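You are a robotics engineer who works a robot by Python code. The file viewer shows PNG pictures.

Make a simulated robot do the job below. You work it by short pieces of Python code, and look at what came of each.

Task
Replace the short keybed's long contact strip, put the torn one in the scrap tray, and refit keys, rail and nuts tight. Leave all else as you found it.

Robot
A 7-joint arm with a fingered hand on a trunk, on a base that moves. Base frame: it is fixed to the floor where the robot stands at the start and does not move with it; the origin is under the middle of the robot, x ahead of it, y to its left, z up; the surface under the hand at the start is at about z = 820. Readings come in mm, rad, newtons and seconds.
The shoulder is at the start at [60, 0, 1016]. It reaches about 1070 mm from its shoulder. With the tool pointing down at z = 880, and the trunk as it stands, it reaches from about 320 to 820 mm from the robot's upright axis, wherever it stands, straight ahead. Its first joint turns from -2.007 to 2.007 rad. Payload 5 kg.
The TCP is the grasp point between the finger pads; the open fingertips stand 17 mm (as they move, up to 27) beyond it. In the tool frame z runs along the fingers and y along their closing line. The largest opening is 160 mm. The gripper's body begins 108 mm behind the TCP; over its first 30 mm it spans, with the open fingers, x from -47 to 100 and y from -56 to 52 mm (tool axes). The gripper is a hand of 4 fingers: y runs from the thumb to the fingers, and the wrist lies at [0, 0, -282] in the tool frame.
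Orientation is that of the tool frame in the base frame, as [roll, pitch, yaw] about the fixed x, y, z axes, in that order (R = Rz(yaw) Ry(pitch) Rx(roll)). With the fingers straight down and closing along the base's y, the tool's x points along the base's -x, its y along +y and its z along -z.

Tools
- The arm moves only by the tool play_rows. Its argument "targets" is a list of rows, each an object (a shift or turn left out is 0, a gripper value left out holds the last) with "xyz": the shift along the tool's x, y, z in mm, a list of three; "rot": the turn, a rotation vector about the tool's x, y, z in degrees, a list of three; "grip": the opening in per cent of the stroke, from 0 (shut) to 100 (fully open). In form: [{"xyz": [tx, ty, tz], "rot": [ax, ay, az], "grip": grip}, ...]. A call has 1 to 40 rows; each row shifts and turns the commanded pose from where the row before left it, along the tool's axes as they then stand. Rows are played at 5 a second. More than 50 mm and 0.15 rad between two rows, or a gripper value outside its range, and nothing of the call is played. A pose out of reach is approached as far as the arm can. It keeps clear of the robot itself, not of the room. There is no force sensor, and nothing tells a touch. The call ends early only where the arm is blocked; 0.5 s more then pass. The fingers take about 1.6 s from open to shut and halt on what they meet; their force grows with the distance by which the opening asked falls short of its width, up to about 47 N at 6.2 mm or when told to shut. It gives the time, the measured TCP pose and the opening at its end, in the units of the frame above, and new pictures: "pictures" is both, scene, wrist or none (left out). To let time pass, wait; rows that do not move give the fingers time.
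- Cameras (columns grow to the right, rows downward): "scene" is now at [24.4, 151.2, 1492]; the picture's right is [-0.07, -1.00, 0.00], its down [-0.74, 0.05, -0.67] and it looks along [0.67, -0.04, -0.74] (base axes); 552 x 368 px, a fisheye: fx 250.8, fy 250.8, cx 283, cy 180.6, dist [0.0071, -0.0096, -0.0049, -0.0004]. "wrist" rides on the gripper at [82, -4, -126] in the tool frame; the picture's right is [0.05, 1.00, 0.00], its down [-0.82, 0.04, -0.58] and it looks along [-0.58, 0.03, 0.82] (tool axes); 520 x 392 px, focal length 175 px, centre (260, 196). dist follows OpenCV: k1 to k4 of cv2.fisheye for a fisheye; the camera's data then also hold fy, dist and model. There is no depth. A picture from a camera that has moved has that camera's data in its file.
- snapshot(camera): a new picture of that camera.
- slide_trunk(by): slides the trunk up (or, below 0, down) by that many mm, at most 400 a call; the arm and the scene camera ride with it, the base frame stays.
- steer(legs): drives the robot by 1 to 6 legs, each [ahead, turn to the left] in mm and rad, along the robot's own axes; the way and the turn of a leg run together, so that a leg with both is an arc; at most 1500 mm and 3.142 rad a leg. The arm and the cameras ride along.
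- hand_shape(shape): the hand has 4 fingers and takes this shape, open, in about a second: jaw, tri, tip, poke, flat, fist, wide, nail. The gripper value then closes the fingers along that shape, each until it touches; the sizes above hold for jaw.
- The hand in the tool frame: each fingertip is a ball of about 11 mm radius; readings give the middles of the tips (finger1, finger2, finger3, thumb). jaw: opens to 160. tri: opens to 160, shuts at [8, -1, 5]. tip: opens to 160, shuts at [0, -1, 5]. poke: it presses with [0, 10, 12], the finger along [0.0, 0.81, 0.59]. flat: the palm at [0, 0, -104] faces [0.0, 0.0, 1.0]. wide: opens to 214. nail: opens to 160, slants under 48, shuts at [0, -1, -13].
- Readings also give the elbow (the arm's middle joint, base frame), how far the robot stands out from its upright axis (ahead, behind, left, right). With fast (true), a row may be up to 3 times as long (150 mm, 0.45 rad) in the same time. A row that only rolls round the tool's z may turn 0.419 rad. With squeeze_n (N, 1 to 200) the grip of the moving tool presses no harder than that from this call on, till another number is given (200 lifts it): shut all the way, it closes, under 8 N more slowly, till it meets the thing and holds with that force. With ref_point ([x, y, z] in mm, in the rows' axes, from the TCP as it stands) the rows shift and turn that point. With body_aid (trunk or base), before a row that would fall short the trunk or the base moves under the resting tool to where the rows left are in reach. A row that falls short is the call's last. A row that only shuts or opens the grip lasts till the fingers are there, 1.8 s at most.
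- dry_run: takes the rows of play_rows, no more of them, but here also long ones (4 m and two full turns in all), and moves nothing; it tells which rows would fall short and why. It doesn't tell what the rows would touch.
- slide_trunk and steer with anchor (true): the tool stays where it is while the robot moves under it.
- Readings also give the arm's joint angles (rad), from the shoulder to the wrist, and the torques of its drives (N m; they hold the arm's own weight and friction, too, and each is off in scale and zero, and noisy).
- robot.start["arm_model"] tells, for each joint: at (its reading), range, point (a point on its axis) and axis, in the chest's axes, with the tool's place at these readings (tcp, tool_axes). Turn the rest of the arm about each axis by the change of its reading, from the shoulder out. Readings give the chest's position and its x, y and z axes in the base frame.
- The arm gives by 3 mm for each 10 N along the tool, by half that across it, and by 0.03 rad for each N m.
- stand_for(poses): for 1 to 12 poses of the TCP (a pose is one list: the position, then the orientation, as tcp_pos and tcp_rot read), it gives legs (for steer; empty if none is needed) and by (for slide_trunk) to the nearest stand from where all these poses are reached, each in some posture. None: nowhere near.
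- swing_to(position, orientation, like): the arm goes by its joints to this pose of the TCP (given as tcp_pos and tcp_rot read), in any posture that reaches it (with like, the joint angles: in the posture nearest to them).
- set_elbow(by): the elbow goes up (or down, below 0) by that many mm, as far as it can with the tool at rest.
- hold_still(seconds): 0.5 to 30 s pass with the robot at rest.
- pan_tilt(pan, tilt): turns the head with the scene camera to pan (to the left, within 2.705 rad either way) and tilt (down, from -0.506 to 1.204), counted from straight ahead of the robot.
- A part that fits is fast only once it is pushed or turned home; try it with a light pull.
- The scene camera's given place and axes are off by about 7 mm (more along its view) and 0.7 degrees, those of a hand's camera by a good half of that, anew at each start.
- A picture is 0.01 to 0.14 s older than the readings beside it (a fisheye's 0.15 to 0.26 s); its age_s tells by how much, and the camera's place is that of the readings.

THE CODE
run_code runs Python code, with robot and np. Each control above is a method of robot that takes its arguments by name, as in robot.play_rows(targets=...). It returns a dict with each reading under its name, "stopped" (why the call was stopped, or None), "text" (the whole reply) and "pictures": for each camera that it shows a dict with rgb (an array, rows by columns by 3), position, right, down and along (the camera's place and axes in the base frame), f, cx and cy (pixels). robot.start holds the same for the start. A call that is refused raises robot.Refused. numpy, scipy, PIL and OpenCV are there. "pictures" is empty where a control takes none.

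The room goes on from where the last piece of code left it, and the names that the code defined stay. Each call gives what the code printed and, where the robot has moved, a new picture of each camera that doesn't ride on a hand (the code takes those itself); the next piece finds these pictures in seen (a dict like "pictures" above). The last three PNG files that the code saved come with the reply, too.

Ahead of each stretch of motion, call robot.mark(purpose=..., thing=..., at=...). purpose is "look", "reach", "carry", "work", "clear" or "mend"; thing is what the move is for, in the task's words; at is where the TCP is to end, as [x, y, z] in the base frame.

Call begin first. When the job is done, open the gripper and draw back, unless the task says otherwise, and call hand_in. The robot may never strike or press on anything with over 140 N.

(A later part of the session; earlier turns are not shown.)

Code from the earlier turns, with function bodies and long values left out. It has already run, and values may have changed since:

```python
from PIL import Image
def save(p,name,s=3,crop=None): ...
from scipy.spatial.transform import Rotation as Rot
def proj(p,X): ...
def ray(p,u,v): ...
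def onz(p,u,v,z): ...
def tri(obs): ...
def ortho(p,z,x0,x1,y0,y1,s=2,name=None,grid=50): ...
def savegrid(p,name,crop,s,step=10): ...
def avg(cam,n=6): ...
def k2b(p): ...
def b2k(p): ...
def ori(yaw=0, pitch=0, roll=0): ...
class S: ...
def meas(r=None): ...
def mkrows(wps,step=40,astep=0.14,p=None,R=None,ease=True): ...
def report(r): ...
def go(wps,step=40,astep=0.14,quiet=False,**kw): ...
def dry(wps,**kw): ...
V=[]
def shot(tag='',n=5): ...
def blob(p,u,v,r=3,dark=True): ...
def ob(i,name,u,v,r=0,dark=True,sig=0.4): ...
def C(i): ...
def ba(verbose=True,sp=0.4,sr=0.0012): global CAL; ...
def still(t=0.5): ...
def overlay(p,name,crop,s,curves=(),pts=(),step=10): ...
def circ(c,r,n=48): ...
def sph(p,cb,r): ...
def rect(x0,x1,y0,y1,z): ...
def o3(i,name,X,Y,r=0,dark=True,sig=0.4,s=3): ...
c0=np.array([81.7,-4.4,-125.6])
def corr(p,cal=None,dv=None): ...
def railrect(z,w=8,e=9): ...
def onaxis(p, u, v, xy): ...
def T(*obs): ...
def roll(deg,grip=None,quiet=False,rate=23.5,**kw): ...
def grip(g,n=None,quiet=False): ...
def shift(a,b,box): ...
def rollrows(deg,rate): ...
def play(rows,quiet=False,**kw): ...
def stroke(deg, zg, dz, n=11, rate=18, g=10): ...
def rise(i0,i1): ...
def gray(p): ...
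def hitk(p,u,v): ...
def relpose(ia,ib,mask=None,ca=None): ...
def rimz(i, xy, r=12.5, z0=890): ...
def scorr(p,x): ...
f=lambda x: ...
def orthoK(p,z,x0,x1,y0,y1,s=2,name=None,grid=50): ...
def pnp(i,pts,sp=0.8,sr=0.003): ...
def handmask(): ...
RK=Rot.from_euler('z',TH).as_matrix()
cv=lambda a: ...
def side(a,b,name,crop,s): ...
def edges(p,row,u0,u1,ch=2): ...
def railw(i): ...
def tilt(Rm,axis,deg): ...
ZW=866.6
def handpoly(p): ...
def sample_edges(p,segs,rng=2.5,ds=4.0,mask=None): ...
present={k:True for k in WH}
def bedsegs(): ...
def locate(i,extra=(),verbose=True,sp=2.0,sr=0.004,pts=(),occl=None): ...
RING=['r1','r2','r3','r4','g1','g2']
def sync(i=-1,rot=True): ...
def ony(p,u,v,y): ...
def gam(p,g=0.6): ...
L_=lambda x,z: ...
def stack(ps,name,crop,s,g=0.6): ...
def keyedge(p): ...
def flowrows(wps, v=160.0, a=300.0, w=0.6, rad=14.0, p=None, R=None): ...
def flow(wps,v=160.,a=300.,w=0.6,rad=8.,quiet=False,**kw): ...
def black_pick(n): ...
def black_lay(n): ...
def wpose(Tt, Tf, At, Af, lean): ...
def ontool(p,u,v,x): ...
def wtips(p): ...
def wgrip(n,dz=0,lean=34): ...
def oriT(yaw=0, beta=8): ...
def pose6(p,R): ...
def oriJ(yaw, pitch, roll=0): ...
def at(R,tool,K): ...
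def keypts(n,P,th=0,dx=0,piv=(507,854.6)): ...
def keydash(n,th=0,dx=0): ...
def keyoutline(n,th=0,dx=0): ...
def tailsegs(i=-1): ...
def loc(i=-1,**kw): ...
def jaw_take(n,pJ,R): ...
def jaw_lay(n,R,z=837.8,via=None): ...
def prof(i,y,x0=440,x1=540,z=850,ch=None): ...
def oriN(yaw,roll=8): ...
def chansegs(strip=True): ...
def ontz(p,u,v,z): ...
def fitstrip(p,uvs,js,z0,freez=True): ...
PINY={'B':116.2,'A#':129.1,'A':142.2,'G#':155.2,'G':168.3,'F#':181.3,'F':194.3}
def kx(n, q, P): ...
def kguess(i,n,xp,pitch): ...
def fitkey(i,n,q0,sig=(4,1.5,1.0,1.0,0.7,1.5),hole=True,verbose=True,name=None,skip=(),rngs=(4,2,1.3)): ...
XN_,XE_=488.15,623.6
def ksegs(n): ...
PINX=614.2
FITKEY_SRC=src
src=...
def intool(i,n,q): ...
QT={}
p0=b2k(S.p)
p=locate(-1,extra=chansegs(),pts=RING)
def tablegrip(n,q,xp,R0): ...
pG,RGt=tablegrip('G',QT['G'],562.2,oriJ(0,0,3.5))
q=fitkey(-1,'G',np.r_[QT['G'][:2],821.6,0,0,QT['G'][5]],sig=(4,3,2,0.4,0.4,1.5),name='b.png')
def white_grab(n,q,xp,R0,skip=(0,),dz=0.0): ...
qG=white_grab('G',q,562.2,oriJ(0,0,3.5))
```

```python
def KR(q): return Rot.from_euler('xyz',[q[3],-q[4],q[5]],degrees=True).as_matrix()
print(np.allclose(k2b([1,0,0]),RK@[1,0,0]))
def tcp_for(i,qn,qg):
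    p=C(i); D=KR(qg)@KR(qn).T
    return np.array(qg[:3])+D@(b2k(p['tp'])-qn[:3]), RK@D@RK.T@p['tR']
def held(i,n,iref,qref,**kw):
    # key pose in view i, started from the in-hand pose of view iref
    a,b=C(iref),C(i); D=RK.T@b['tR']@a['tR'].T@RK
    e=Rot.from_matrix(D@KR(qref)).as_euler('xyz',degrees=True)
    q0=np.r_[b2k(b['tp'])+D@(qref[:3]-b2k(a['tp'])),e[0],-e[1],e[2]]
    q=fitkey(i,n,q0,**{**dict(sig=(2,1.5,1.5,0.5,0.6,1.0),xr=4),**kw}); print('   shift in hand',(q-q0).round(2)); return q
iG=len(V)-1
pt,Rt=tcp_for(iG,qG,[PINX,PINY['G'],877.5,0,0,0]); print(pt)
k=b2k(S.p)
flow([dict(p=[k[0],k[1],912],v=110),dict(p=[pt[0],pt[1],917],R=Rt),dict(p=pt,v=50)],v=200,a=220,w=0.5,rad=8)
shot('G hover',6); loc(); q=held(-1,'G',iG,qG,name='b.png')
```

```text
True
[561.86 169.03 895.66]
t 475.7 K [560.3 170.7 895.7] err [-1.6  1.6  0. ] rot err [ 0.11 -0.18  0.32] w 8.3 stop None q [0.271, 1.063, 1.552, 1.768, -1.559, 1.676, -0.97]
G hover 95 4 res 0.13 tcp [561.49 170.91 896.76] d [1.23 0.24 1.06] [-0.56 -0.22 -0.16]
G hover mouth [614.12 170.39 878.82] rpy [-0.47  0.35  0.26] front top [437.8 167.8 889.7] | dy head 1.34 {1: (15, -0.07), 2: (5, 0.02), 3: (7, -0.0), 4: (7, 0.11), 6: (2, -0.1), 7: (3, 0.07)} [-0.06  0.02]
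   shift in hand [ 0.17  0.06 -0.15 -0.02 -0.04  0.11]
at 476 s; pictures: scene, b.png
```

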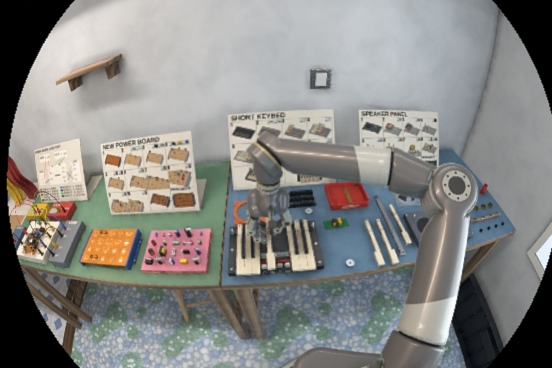

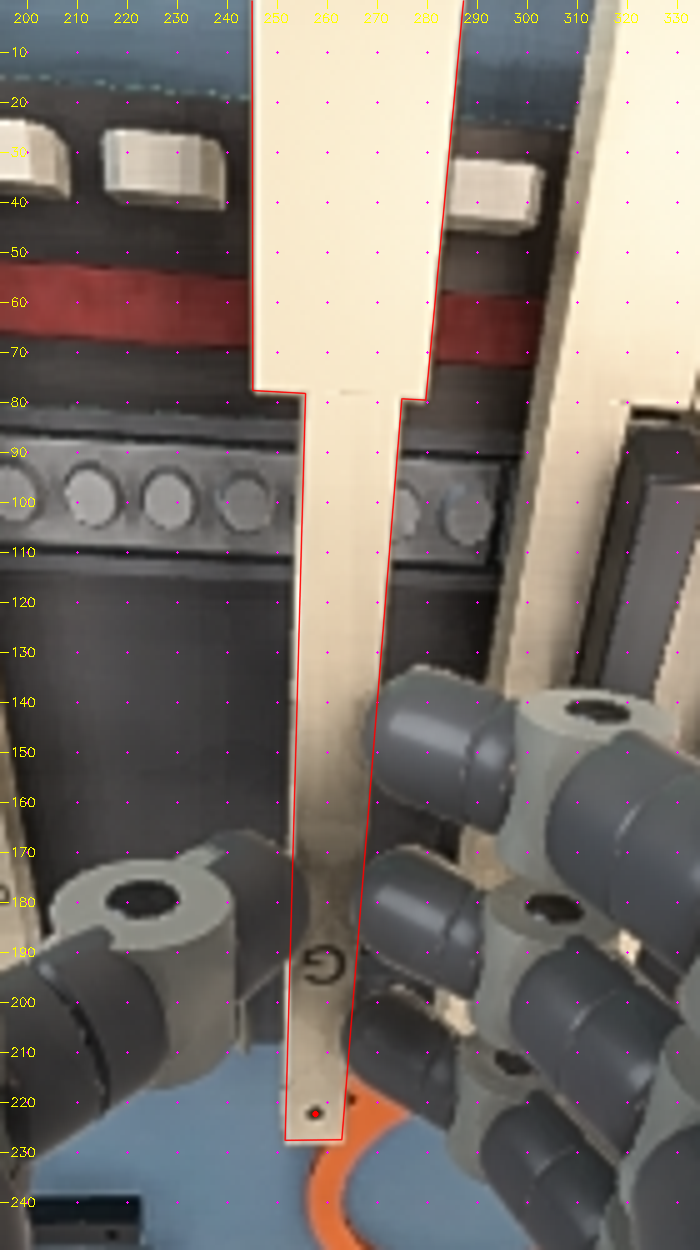

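```python
def key_to(n,q,goal,v=15,tag='',name='b.png',**kw):
    sync(-1,rot=True); pt,Rt=tcp_for(-1,q,goal); i0=len(V)-1
    flow([dict(p=pt,R=Rt)],v=v,a=60,w=0.15)
    shot(n+' '+tag,6); loc(); return held(-1,n,i0,q,name=name,**kw)
q=key_to('G',q,[PINX,PINY['G'],874.2,0,0,0],tag='tip')
```

```text
t 476.8 K [561.2 168.3 892.6] err [-0.5 -0.8  0.1] rot err [ 0.21  0.26 -0.2 ] w 7.4 stop None q [0.272, 1.068, 1.545, 1.768, -1.557, 1.672, -0.967]
G tip 94 4 res 0.12 tcp [561.92 168.64 892.94] d [0.71 0.33 0.34] [-0.39 -0.4   0.06]
G tip mouth [614.34 168.07 874.03] rpy [-0.18 -0.3   0.1 ] front top [438.1 165.9 886.9] | dy head -0.61 {1: (14, -0.11), 2: (5, -0.08), 3: (7, -0.01), 4: (7, 0.14), 6: (2, -0.1), 7: (3, 0.07)} [-0.06 -0.06]
   shift in hand [-0.14  0.24 -0.76 -0.01 -0.43  0.25]
at 477 s; pictures: scene, b.png
```

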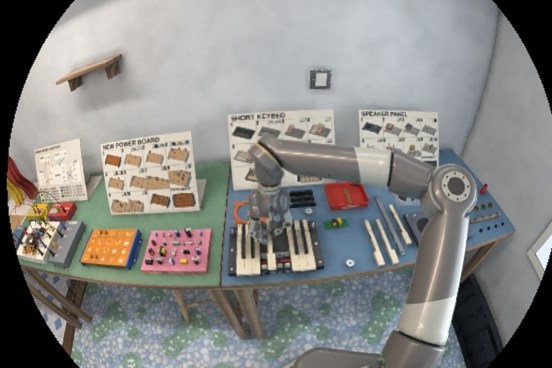

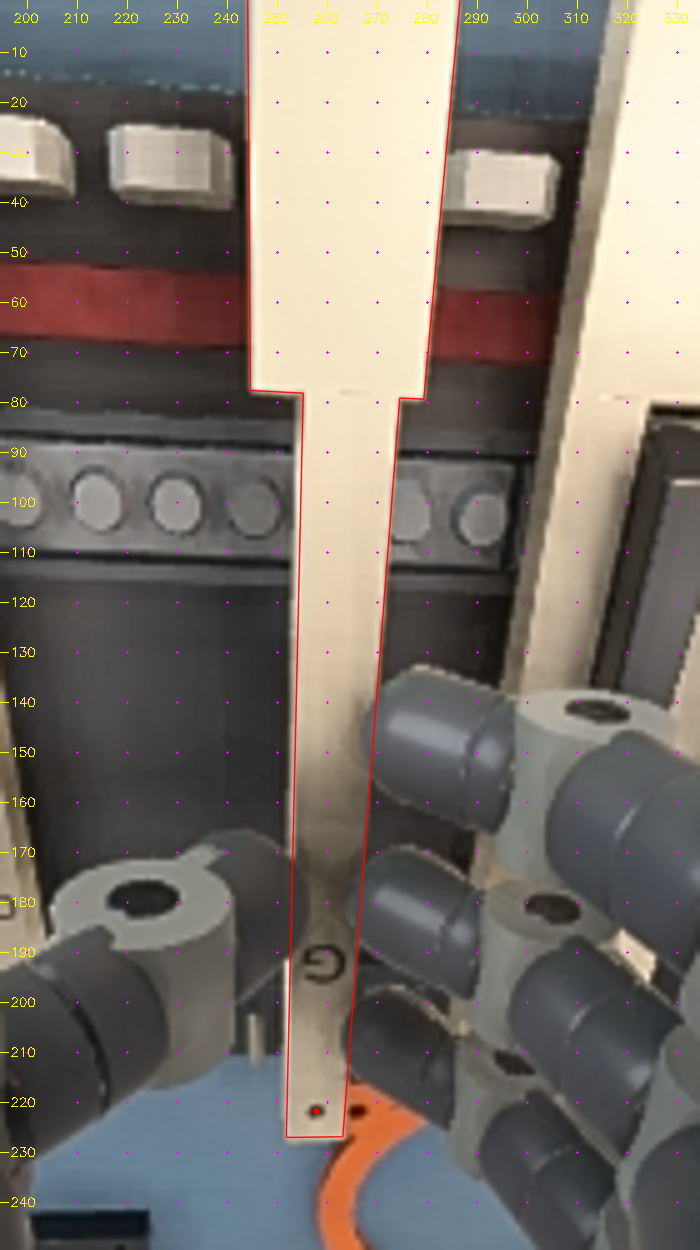

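```python
robot.mark(purpose='work',thing='white key G',at=list(k2b([562,169,873.5])))
q=key_to('G',q,[PINX,PINY['G']-0.1,865.5,-0.18,-0.3,0.0],tag='on pin',hole=False); print(S.last['fingertips'])
```

```text
t 477.9 K [561.  167.3 883.7] err [-0.8 -1.7 -0.7] rot err [0.39 0.39 0.1 ] w 7.3 stop None q [0.271, 1.077, 1.534, 1.777, -1.562, 1.656, -0.958]
G on pin 89 5 res 0.14 tcp [561.99 168.5  885.  ] d [1.03 1.17 1.3 ] [-0.5  -0.49  0.07]
G on pin mouth [614.42 168.06 866.01] rpy [-0.31 -0.42  0.36] front top [438.2 165.1 879.3] | dy head -1.27 {1: (14, -0.07), 2: (5, -0.0), 3: (7, -0.02), 4: (7, 0.11), 6: (2, -0.18), 7: (3, 0.12)} 
   shift in hand [-0.02  0.1  -0.17 -0.01 -0.21  0.19]
[[29.7, 12.9, 6.2], [0.1, 13.1, 5.7], [-30.4, 13.6, 5.7], [-0.6, -16.0, 3.2]]
at 478 s; pictures: scene, b.png
```

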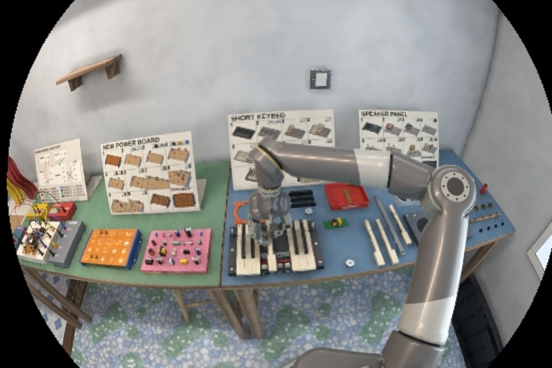

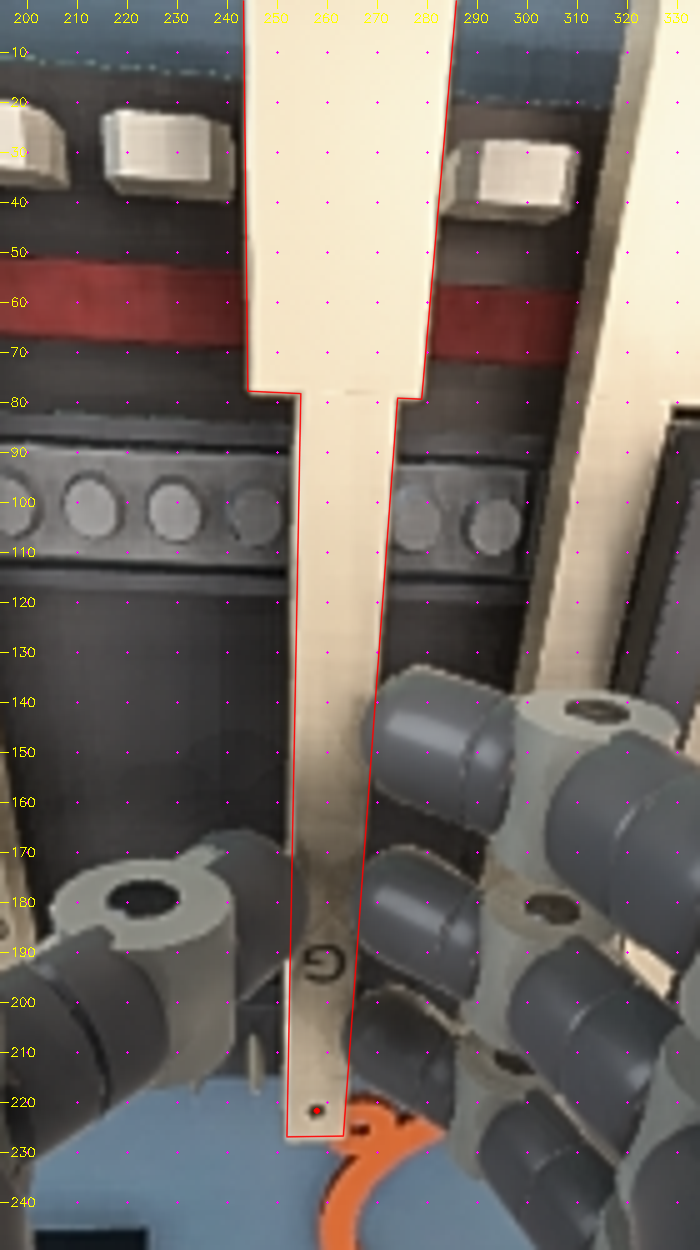

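```python
q=key_to('G',q,[PINX,PINY['G']-0.1,854.8,-0.3,-0.2,-0.1],tag='seat',hole=False)
```

```text
t 479.3 K [560.8 169.  873.2] err [-0.9 -0.2 -0.4] rot err [ 0.32  0.13 -0.01] w 7.4 stop None q [0.271, 1.086, 1.522, 1.794, -1.573, 1.63, -0.925]
G seat 84 5 res 0.15 tcp [562.13 168.91 874.2 ] d [ 1.32 -0.07  1.  ] [-0.34 -0.3  -0.07]
G seat mouth [614.63 168.02 855.44] rpy [-0.34  0.09 -0.19] front top [438.3 166.8 867.2] | dy head 0.15 {1: (14, -0.06), 2: (5, 0.01), 3: (7, -0.07), 4: (7, 0.1), 6: (2, -0.07), 7: (3, 0.04)} 
   shift in hand [-0.06  0.04 -0.12 -0.02  0.12 -0.02]
at 479 s; pictures: scene, b.png
```

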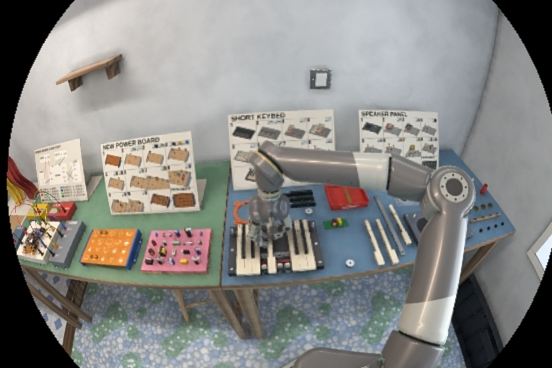

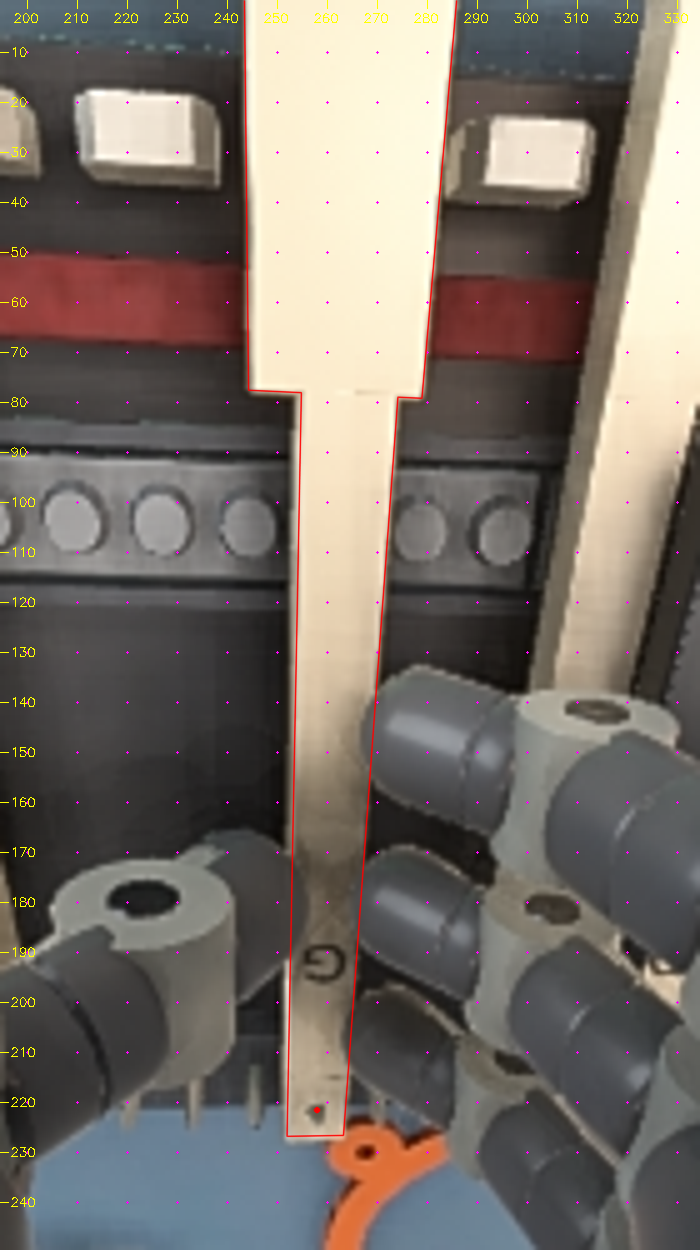

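```python
robot.mark(purpose='clear',thing='white key G',at=list(k2b([562,169,910])))
grip(13,quiet=True); shot('G fitted',6); loc(); q=fitkey(-1,'G',[PINX,PINY['G'],854.6,0,0,0],hole=False,sig=(2,1.5,1.5,0.5,0.6,1.0),xr=4,name='a.png')
present['G']=True
def white_reach(n,xp,R0,skip=(0,),zup=912):
    q0=QT[n].copy(); q0[2]=821.6; q0[3:5]=0
    pt,Rt=tablegrip(n,q0,xp,R0); k=b2k(S.p)
    robot.mark(purpose='reach',thing='white key '+n,at=list(k2b(pt)))
    flow([dict(p=[k[0],k[1],zup],v=110,g=13),dict(p=[pt[0],pt[1],905],R=Rt),dict(p=pt+[0,0,17],v=90)],v=230,a=300,w=0.7,rad=10)
    shot(n+' t pre',5)
    return fitkey(-1,n,q0,sig=(4,3,2,0.4,0.4,1.5),name='b.png',skip=skip,rngs=(3.5,2,1.3))
RA0=oriJ(0,-1.0,2.5)
q=white_reach('A',590,RA0)
```

```text
G fitted 84 5 res 0.14 tcp [562.27 168.95 873.39] d [1.36 0.01 0.29] [-0.32 -0.4  -0.07]
G fitted mouth [614.64 168.42 854.89] rpy [0.01 0.22 0.13] front top [438.3 166.1 866.2] | dy head -0.37 {1: (32, -0.04), 2: (5, 0.01), 3: (7, -0.03), 4: (7, 0.12), 6: (2, -0.01), 7: (3, 0.0)} 
t 485.5 K [ 643.4 -301.2  849.7] err [-0.6 -0.8 -6.1] rot err [ 0.68  0.15 -0.11] w 20.1 stop None q [0.745, 1.166, 1.311, 1.281, -1.599, 1.775, -2.021]
A t pre mouth [ 667.93 -302.62  820.46] rpy [-0.04 -0.16  0.6 ] front top [ 491.7 -302.8  833. ] | dy head -446.4 {1: (32, -0.01), 2: (5, -0.16), 3: (1, 0.09), 4: (1, -0.09), 6: (3, 0.05), 7: (2, -0.08)} [-0.07 -0.31]
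at 485 s; pictures: scene, a.png, b.png
```

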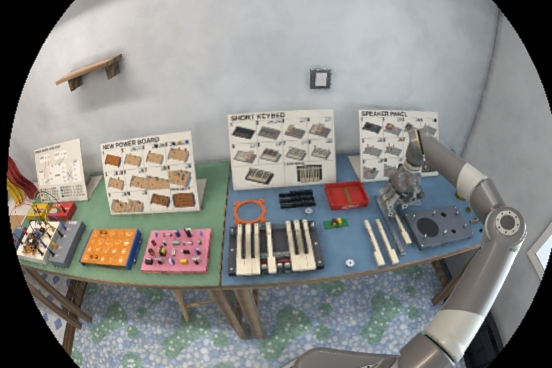

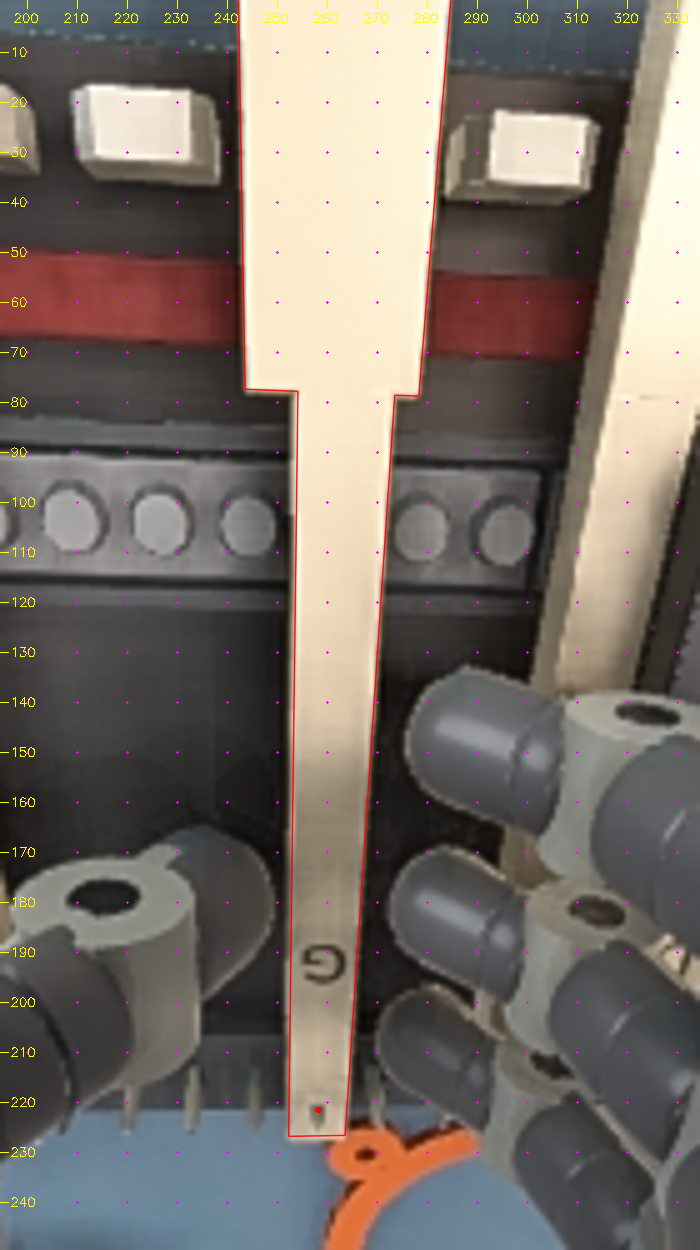

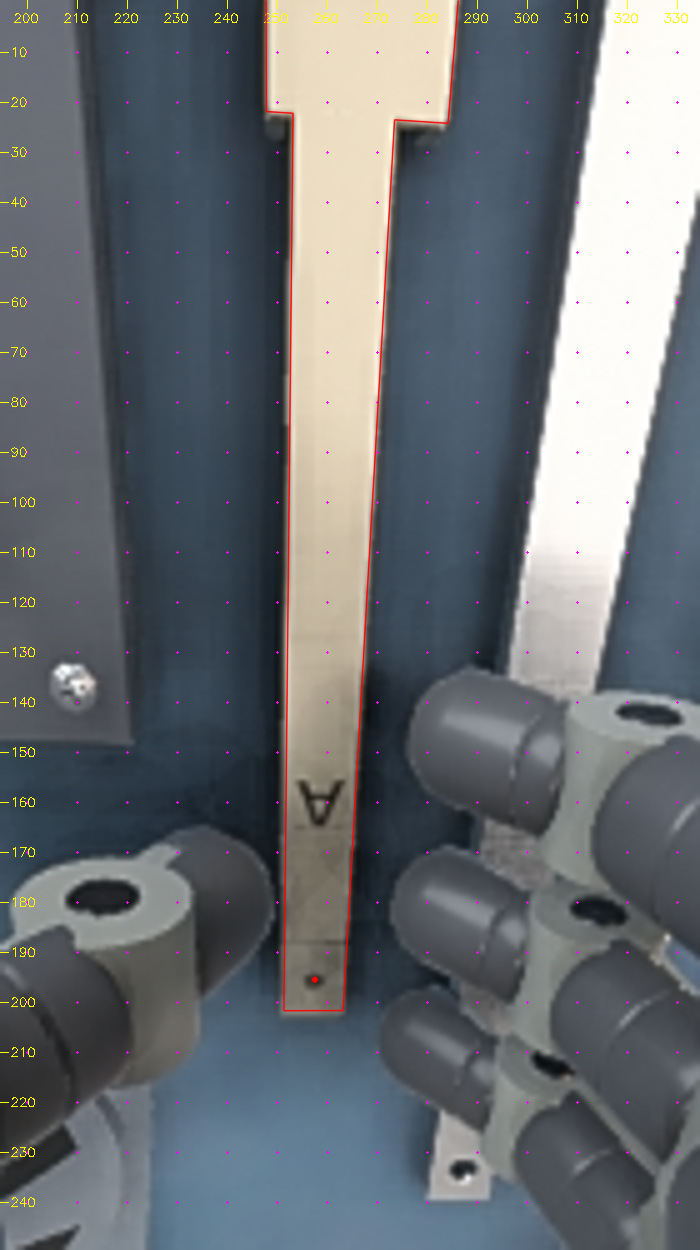

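```python
r=robot.snapshot(camera='wrist'); print({k:v for k,v in r.items() if k not in('pictures','text')}); print(S.last['text'])
pp=r['pictures']['wrist']; print(b2k(pp['position']), b2k(V[-1]['position']), b2k(V[-1]['tp']+V[-1]['tR']@c0))
```

```text
{'stopped': None, 'taken': ''}
time: 485.5
tcp_pos: [707.6, -63.0, 849.7]
tcp_rot: [3.086, -0.02, -2.792]
width: 20.1
shape: jaw
fingertips: [[30.3, 21.0, 5.8], [-0.5, 21.4, 5.6], [-30.4, 20.9, 5.5], [0.7, -23.0, 4.5]]
joint angles: [0.745, 1.166, 1.311, 1.281, -1.599, 1.775, -2.021]
joint torques: [-0.8, -29.43, 7.56, -2.44, 0.36, -0.15, 0.19]
elbow: [346.9, -215.8, 1158.6]
joints allow a turn about the tool's z of: [5.061, -0.873]
trunk travel left (down, up): [-625.0, 365.0]
robot x, y, heading: [2.3, 0.9, 0.002]
stands out: [768.0, 302.0, 345.0, 345.0]
chest position: [-0.2, -1.1, 1016.6]
chest axes: [[1.0, 0.0, 0.0], [0.0, 1.0, 0.0], [0.0, 0.0, 1.0]]
head pan, tilt: [0.25, 0.7]
[ 564.38 -311.84  976.8 ] [ 564.38 -311.84  976.8 ] [ 564.2  -312.63  976.47]
at 485 s; pictures: none, as the robot has not moved
```

```python
qA=white_grab('A',q,590,RA0,dz=-0.6); iKA=len(V)-1
```

```text
target [ 643.8 -302.3  837.2]
t 486.5 K [ 644.1 -301.5  839.9] err [0.3 0.8 2.7] rot err [-0.    0.15  0.17] w 20.4 stop None q [0.745, 1.173, 1.3, 1.295, -1.606, 1.749, -2.007]
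t 488.0 K [ 643.5 -302.4  840.4] err [-0.4 -0.2  3.2] rot err [-0.23  0.03  0.24] w 7.3 stop None q [0.747, 1.171, 1.3, 1.299, -1.606, 1.747, -2.004]
[[29.8, 11.2, 6.0], [-0.4, 11.3, 6.1], [-30.4, 9.5, 6.7], [-0.9, -18.8, 5.2]]
A t grip mouth [ 668.12 -306.15  821.51] rpy [-0.05 -0.45 -1.28] front top [ 492.  -300.6  834.9] | dy head -444.97 {1: (19, -0.01), 2: (4, -0.12), 3: (1, 0.03), 4: (1, 0.0), 6: (3, 0.09), 7: (2, -0.11)} [-0.03 -0.08]
[-24.84  -4.16   6.28] [101.15  -0.46   7.7 ]
t 489.3 K [ 643.8 -300.8  850.6] err [-0.   1.4 -0.6] rot err [0.23 0.2  0.28] w 7.2 stop None q [0.742, 1.155, 1.3, 1.285, -1.59, 1.766, -2.025]
A t up mouth [ 668.4  -304.45  831.5 ] rpy [-0.05 -0.88 -1.24] front top [ 492.4 -299.   846.2] | dy head -443.36 {1: (18, 0.0), 2: (1, -0.2), 3: (1, 0.11), 4: (1, -0.02), 6: (3, 0.01), 7: (2, -0.02)} [-0.01 -0.02]
[-24.87  -4.11   6.39] [101.12  -0.35   7.28]
at 489 s; pictures: scene, b.png
```

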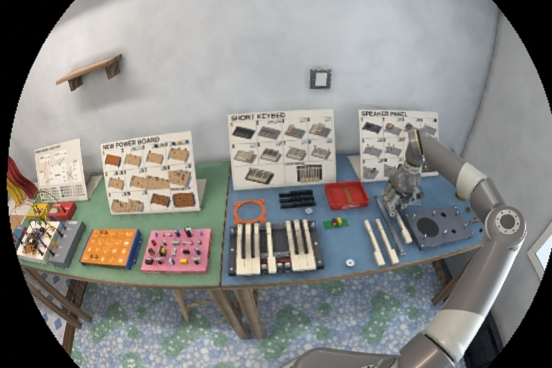

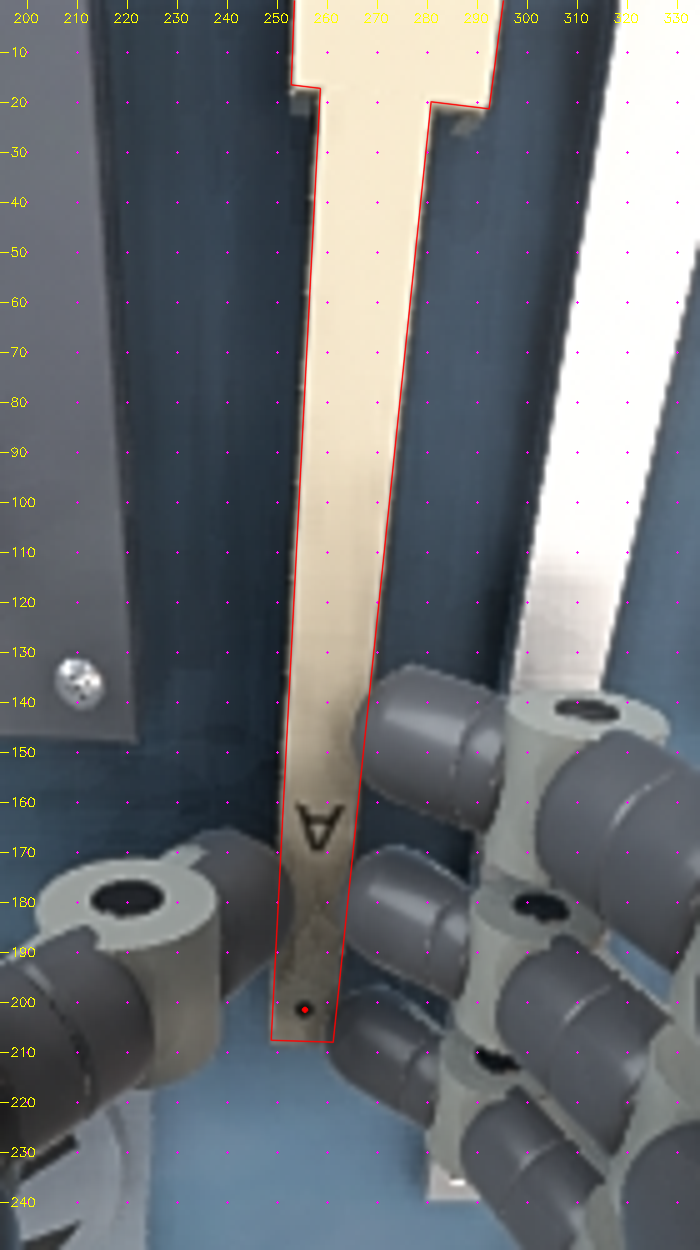

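```python
def white_carry(n,iK,qK,pitch=3.0,z=880.0,**kw):
    S.p,S.R=meas()
    pt,Rt=tcp_for(iK,qK,[PINX,PINY[n],z,0,pitch,0]); k=b2k(S.p); print(pt.round(1))
    flow([dict(p=[k[0],k[1],915],v=110),dict(p=[pt[0],pt[1],922],R=Rt),dict(p=pt,v=50)],v=200,a=220,w=0.5,rad=8)
    shot(n+' hover',6); loc(); return held(-1,n,iK,qK,name='b.png',**kw)
q=white_carry('A',iKA,qA,z=881.0)
```

```text
[588.3 145.3 898.4]
t 495.5 K [587.8 145.8 897.1] err [-0.5  0.5 -1.3] rot err [ 0.01  0.04 -0.1 ] w 7.3 stop None q [0.291, 1.054, 1.527, 1.731, -1.583, 1.665, -1.054]
A hover 104 3 res 0.18 tcp [587.89 146.8  898.75] d [0.09 1.05 1.65] [-0.5  -0.15  0.11]
A hover mouth [614.1  143.12 881.01] rpy [-0.44  2.91 -0.66] front top [437.4 146.9 884. ] | dy head 2.75 {1: (17, 0.04), 2: (4, -0.14), 3: (1, 0.07), 4: (1, -0.86), 6: (3, -0.05), 7: (2, 0.07)} [ 0.08 -0.08]
   shift in hand [ 0.3  -0.49 -0.42  0.05 -0.2  -0.7 ]
at 495 s; pictures: scene, b.png
```

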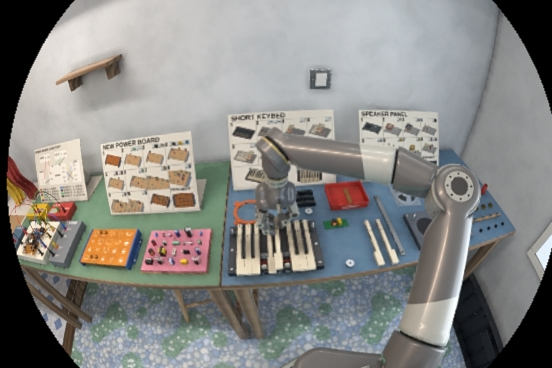

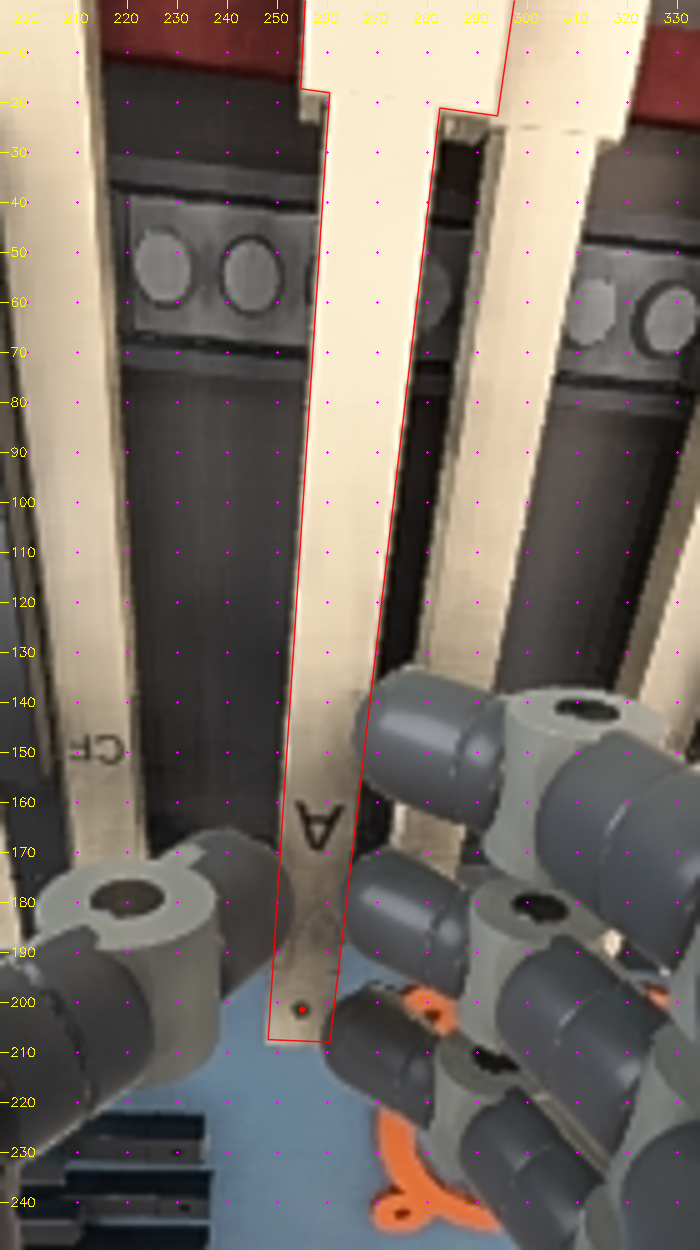

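```python
q=key_to('A',q,[PINX,PINY['A'],878.0,-0.4,3.0,0.15],tag='align',skip=(0,4))
```

```text
t 496.4 K [590.6 145.6 894.5] err [ 2.7  0.1 -1.2] rot err [ 0.46  0.19 -0.41] w 7.3 stop None q [0.295, 1.058, 1.524, 1.733, -1.583, 1.658, -1.063]
A align 114 3 res 0.19 tcp [591.26 144.3  895.08] d [ 0.65 -1.28  0.58] [-0.22  0.21  0.08]
A align mouth [617.44 140.91 877.12] rpy [-0.16  2.37 -0.18] front top [440.8 143.1 881.8] | dy head -0.78 {1: (17, 0.0), 2: (4, -0.15), 3: (1, -0.01), 6: (3, 0.11), 7: (2, -0.01)} [ 0.02 -0.09]
   shift in hand [ 0.03 -0.01 -0.07  0.   -0.23  0.01]
at 496 s; pictures: scene, b.png
```

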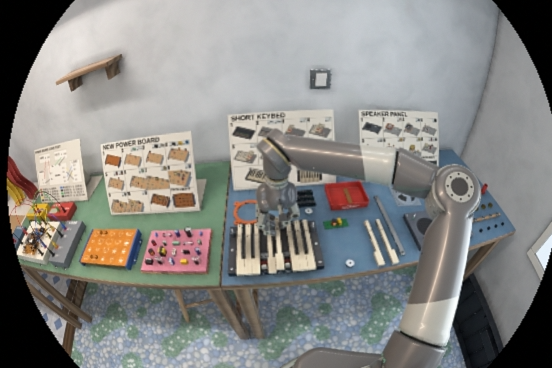

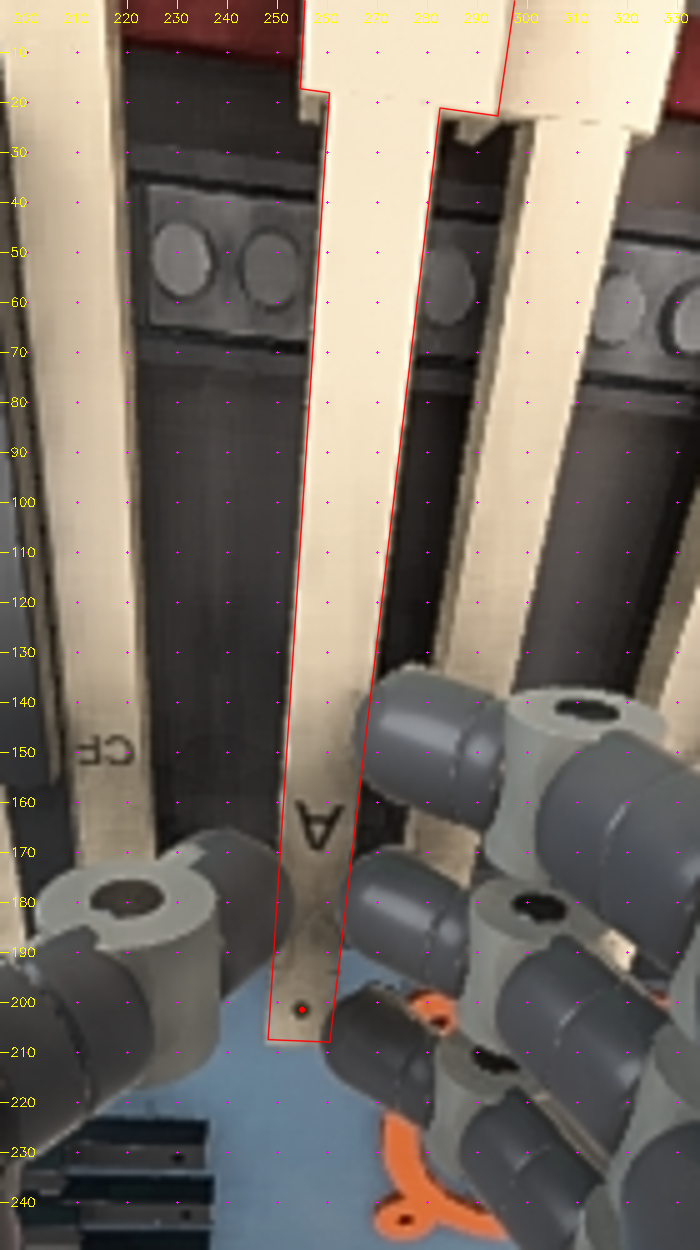

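```python
q=key_to('A',q,[PINX+0.3,PINY['A']-0.1,874.6,q[3],2.6,0.0],tag='tip',skip=(0,4))
```

```text
t 497.3 K [587.  144.4 891.9] err [-1.3 -1.1 -0.6] rot err [ 0.22  0.02 -0.26] w 7.3 stop None q [0.298, 1.059, 1.525, 1.749, -1.583, 1.651, -1.049]
A tip 107 3 res 0.2 tcp [587.09 145.15 892.32] d [0.12 0.8  0.42] [-0.23  0.25  0.11]
A tip mouth [613.29 141.84 874.25] rpy [-0.12  2.28 -0.1 ] front top [436.7 143.8 879.2] | dy head -0.07 {1: (18, -0.01), 2: (4, -0.09), 3: (1, -0.1), 6: (3, -0.05), 7: (2, 0.06)} [ 0.01 -0.06]
   shift in hand [ 0.04  0.06 -0.1   0.04 -0.05  0.05]
at 497 s; pictures: scene, b.png
```

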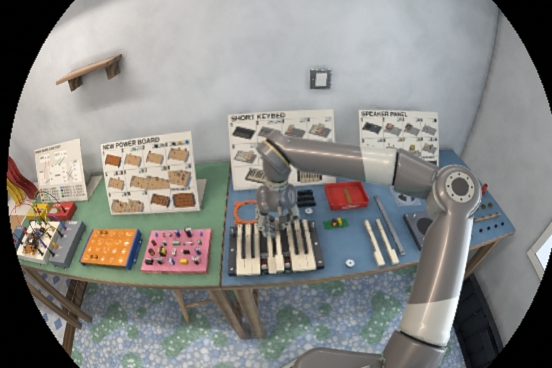

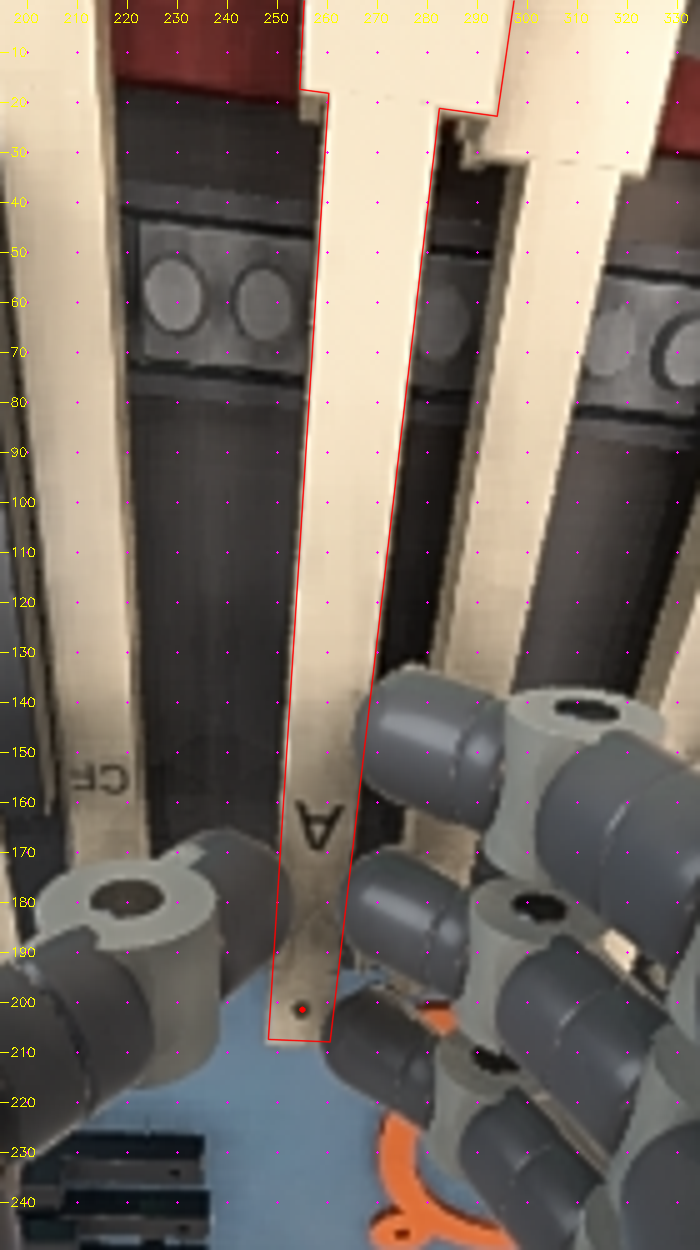

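```python
robot.mark(purpose='work',thing='white key A',at=list(k2b([587.6,145.3,885.3])))
q=key_to('A',q,[PINX-0.4,PINY['A']-0.15,867.3,q[3],q[4],q[5]],v=10,tag='on pin',skip=(0,4)); print(S.last['fingertips'])
```

```text
t 498.5 K [587.  146.2 886.7] err [-0.6  0.9  1.3] rot err [ 0.24 -0.53  0.3 ] w 7.9 stop None q [0.297, 1.065, 1.517, 1.756, -1.59, 1.637, -1.044]
A on pin 104 3 res 0.17 tcp [587.75 145.71 887.31] d [ 0.73 -0.54  0.61] [-0.48 -0.41  0.12]
A on pin mouth [614.33 142.23 869.74] rpy [-0.44  3.31  0.03] front top [437.6 143.8 871.5] | dy head 0.03 {1: (18, -0.04), 2: (3, -0.08), 3: (1, -0.11), 6: (3, 0.12), 7: (2, -0.12)} [-0.08 -0.06]
   shift in hand [ 0.06 -0.28  0.05 -0.07  0.08 -0.3 ]
[[29.8, 11.2, 6.0], [-0.4, 11.3, 6.1], [-30.1, 9.2, 5.4], [-0.9, -18.8, 5.2]]
at 499 s; pictures: scene, b.png
```

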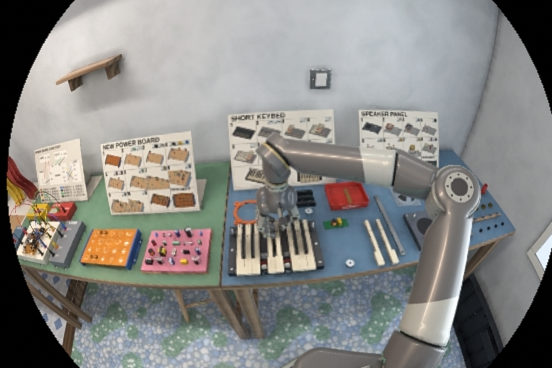

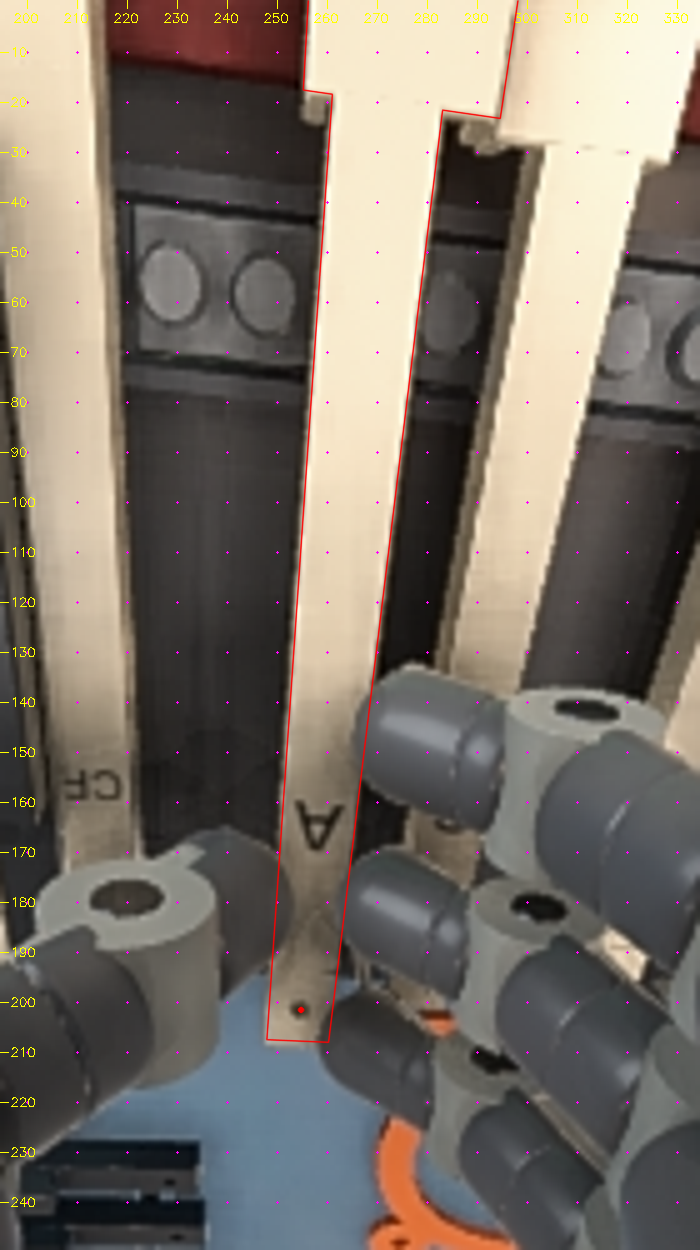

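```python
robot.mark(purpose='clear',thing='white key A',at=list(k2b([588,145.5,912])))
grip(10,quiet=True); play([{}]); shot('A fitted',6); loc(); qq=fitkey(-1,'A',[PINX,PINY['A'],854.6,0,0,0],hole=False,sig=(2,1.5,1.5,0.5,0.6,1.0),xr=4,name='a.png',skip=(0,4))
Image.fromarray(V[-1]['rgb']).resize((1040,784),Image.BICUBIC).save('b.png')
```

```text
t 500.2 K [586.5 145.9 886.9] err [-1.1  0.5  1.5] rot err [ 0.23 -0.42  0.41] w 16.8 stop None q [0.295, 1.065, 1.515, 1.754, -1.59, 1.637, -1.042]
A fitted 96 3 res 0.14 tcp [587.2  146.31 885.85] d [ 0.73  0.4  -1.05] [-0.6  -0.08  0.01]
A fitted mouth [613.55 142.76 854.82] rpy [ 0.01 -0.26  0.15] front top [437.3 143.9 867.6] | dy head 0.15 {1: (32, 0.0), 2: (5, -0.01), 3: (1, 0.13), 6: (3, -0.04), 7: (2, 0.05)}
at 500 s; pictures: scene, a.png, b.png
```

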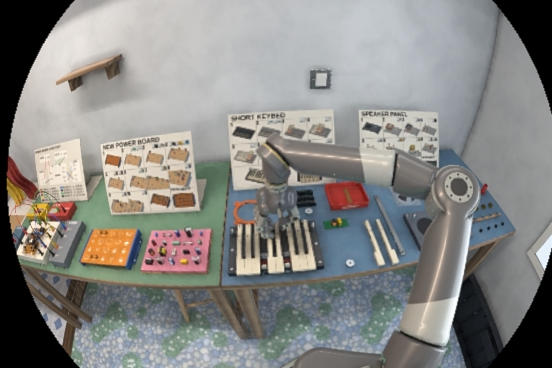

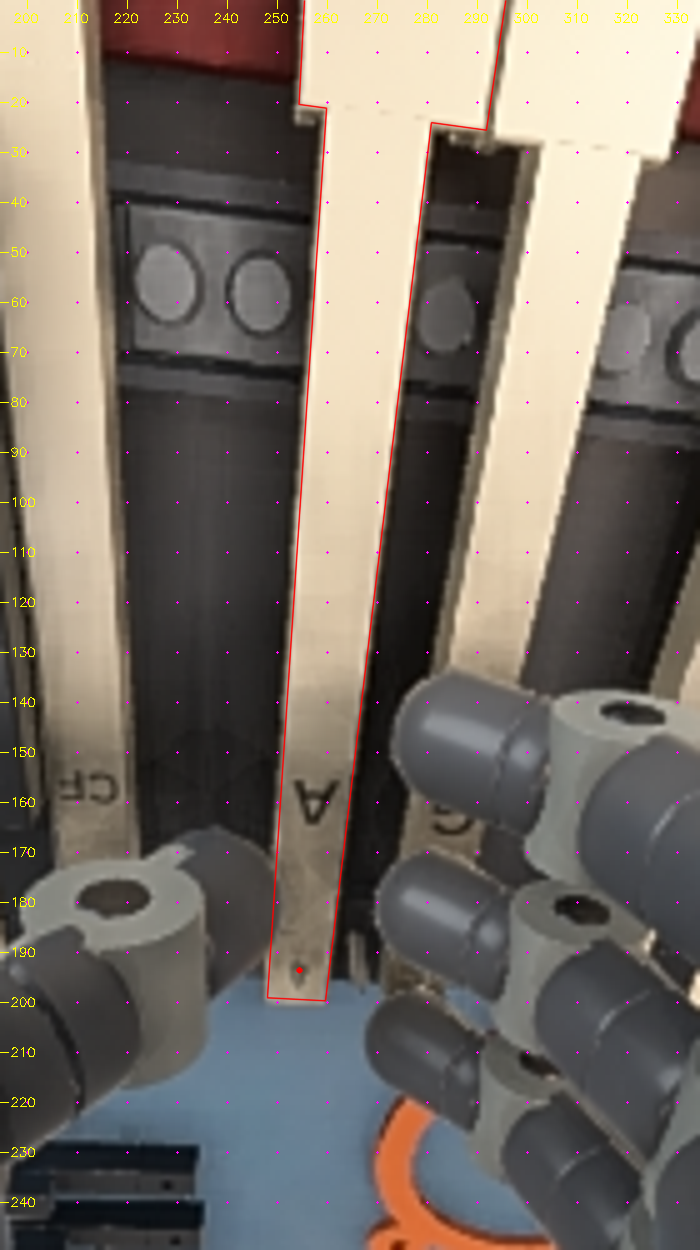

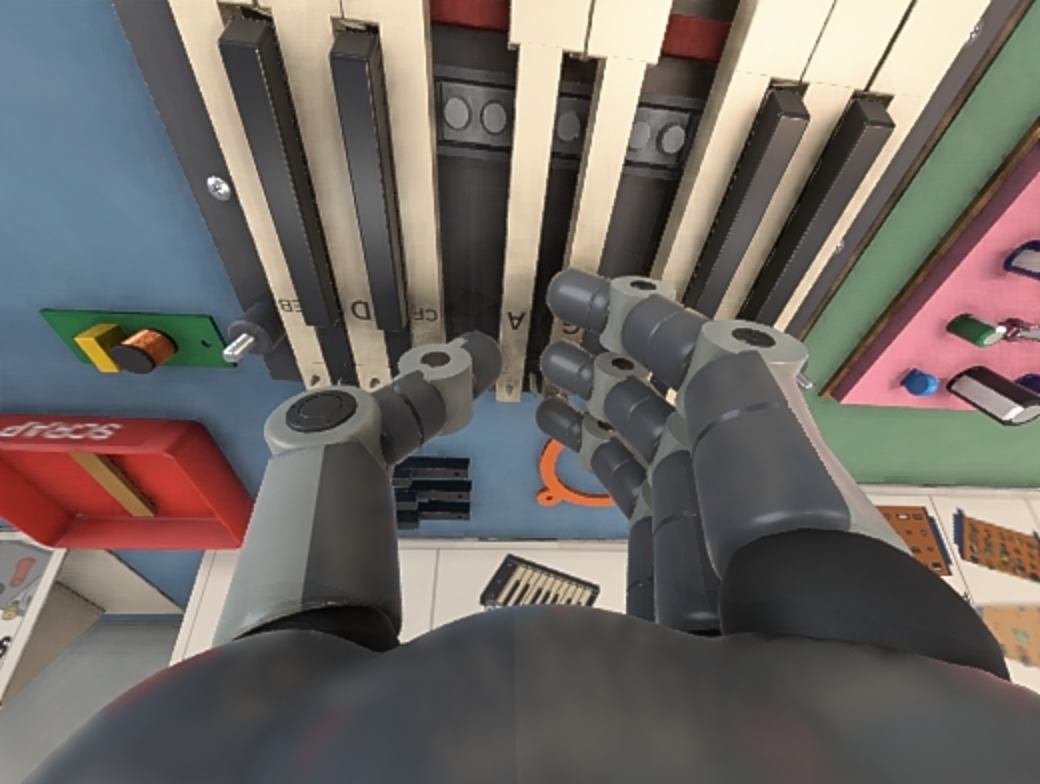

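```python
present['A']=True
S.p,S.R=meas()
RB0=oriJ(0,-0.4,2.5)
q=white_reach('B',591.3,RB0)
```

```text
t 504.2 K [ 584.7 -175.7  854.6] err [ 0.9  1.  -1.2] rot err [-0.   -0.06  0.17] w 21.6 stop None q [0.846, 1.108, 1.459, 1.726, -1.585, 1.663, -1.614]
B t pre mouth [ 608.9  -177.    820.77] rpy [-0.01  0.14  0.26] front top [ 432.5 -172.9  832.3] | dy head -293.89 {1: (32, 0.02), 2: (5, 0.06), 3: (1, 0.08), 4: (2, -0.17), 6: (5, -0.01)} [0.01 0.05]
at 504 s; pictures: scene, b.png
```

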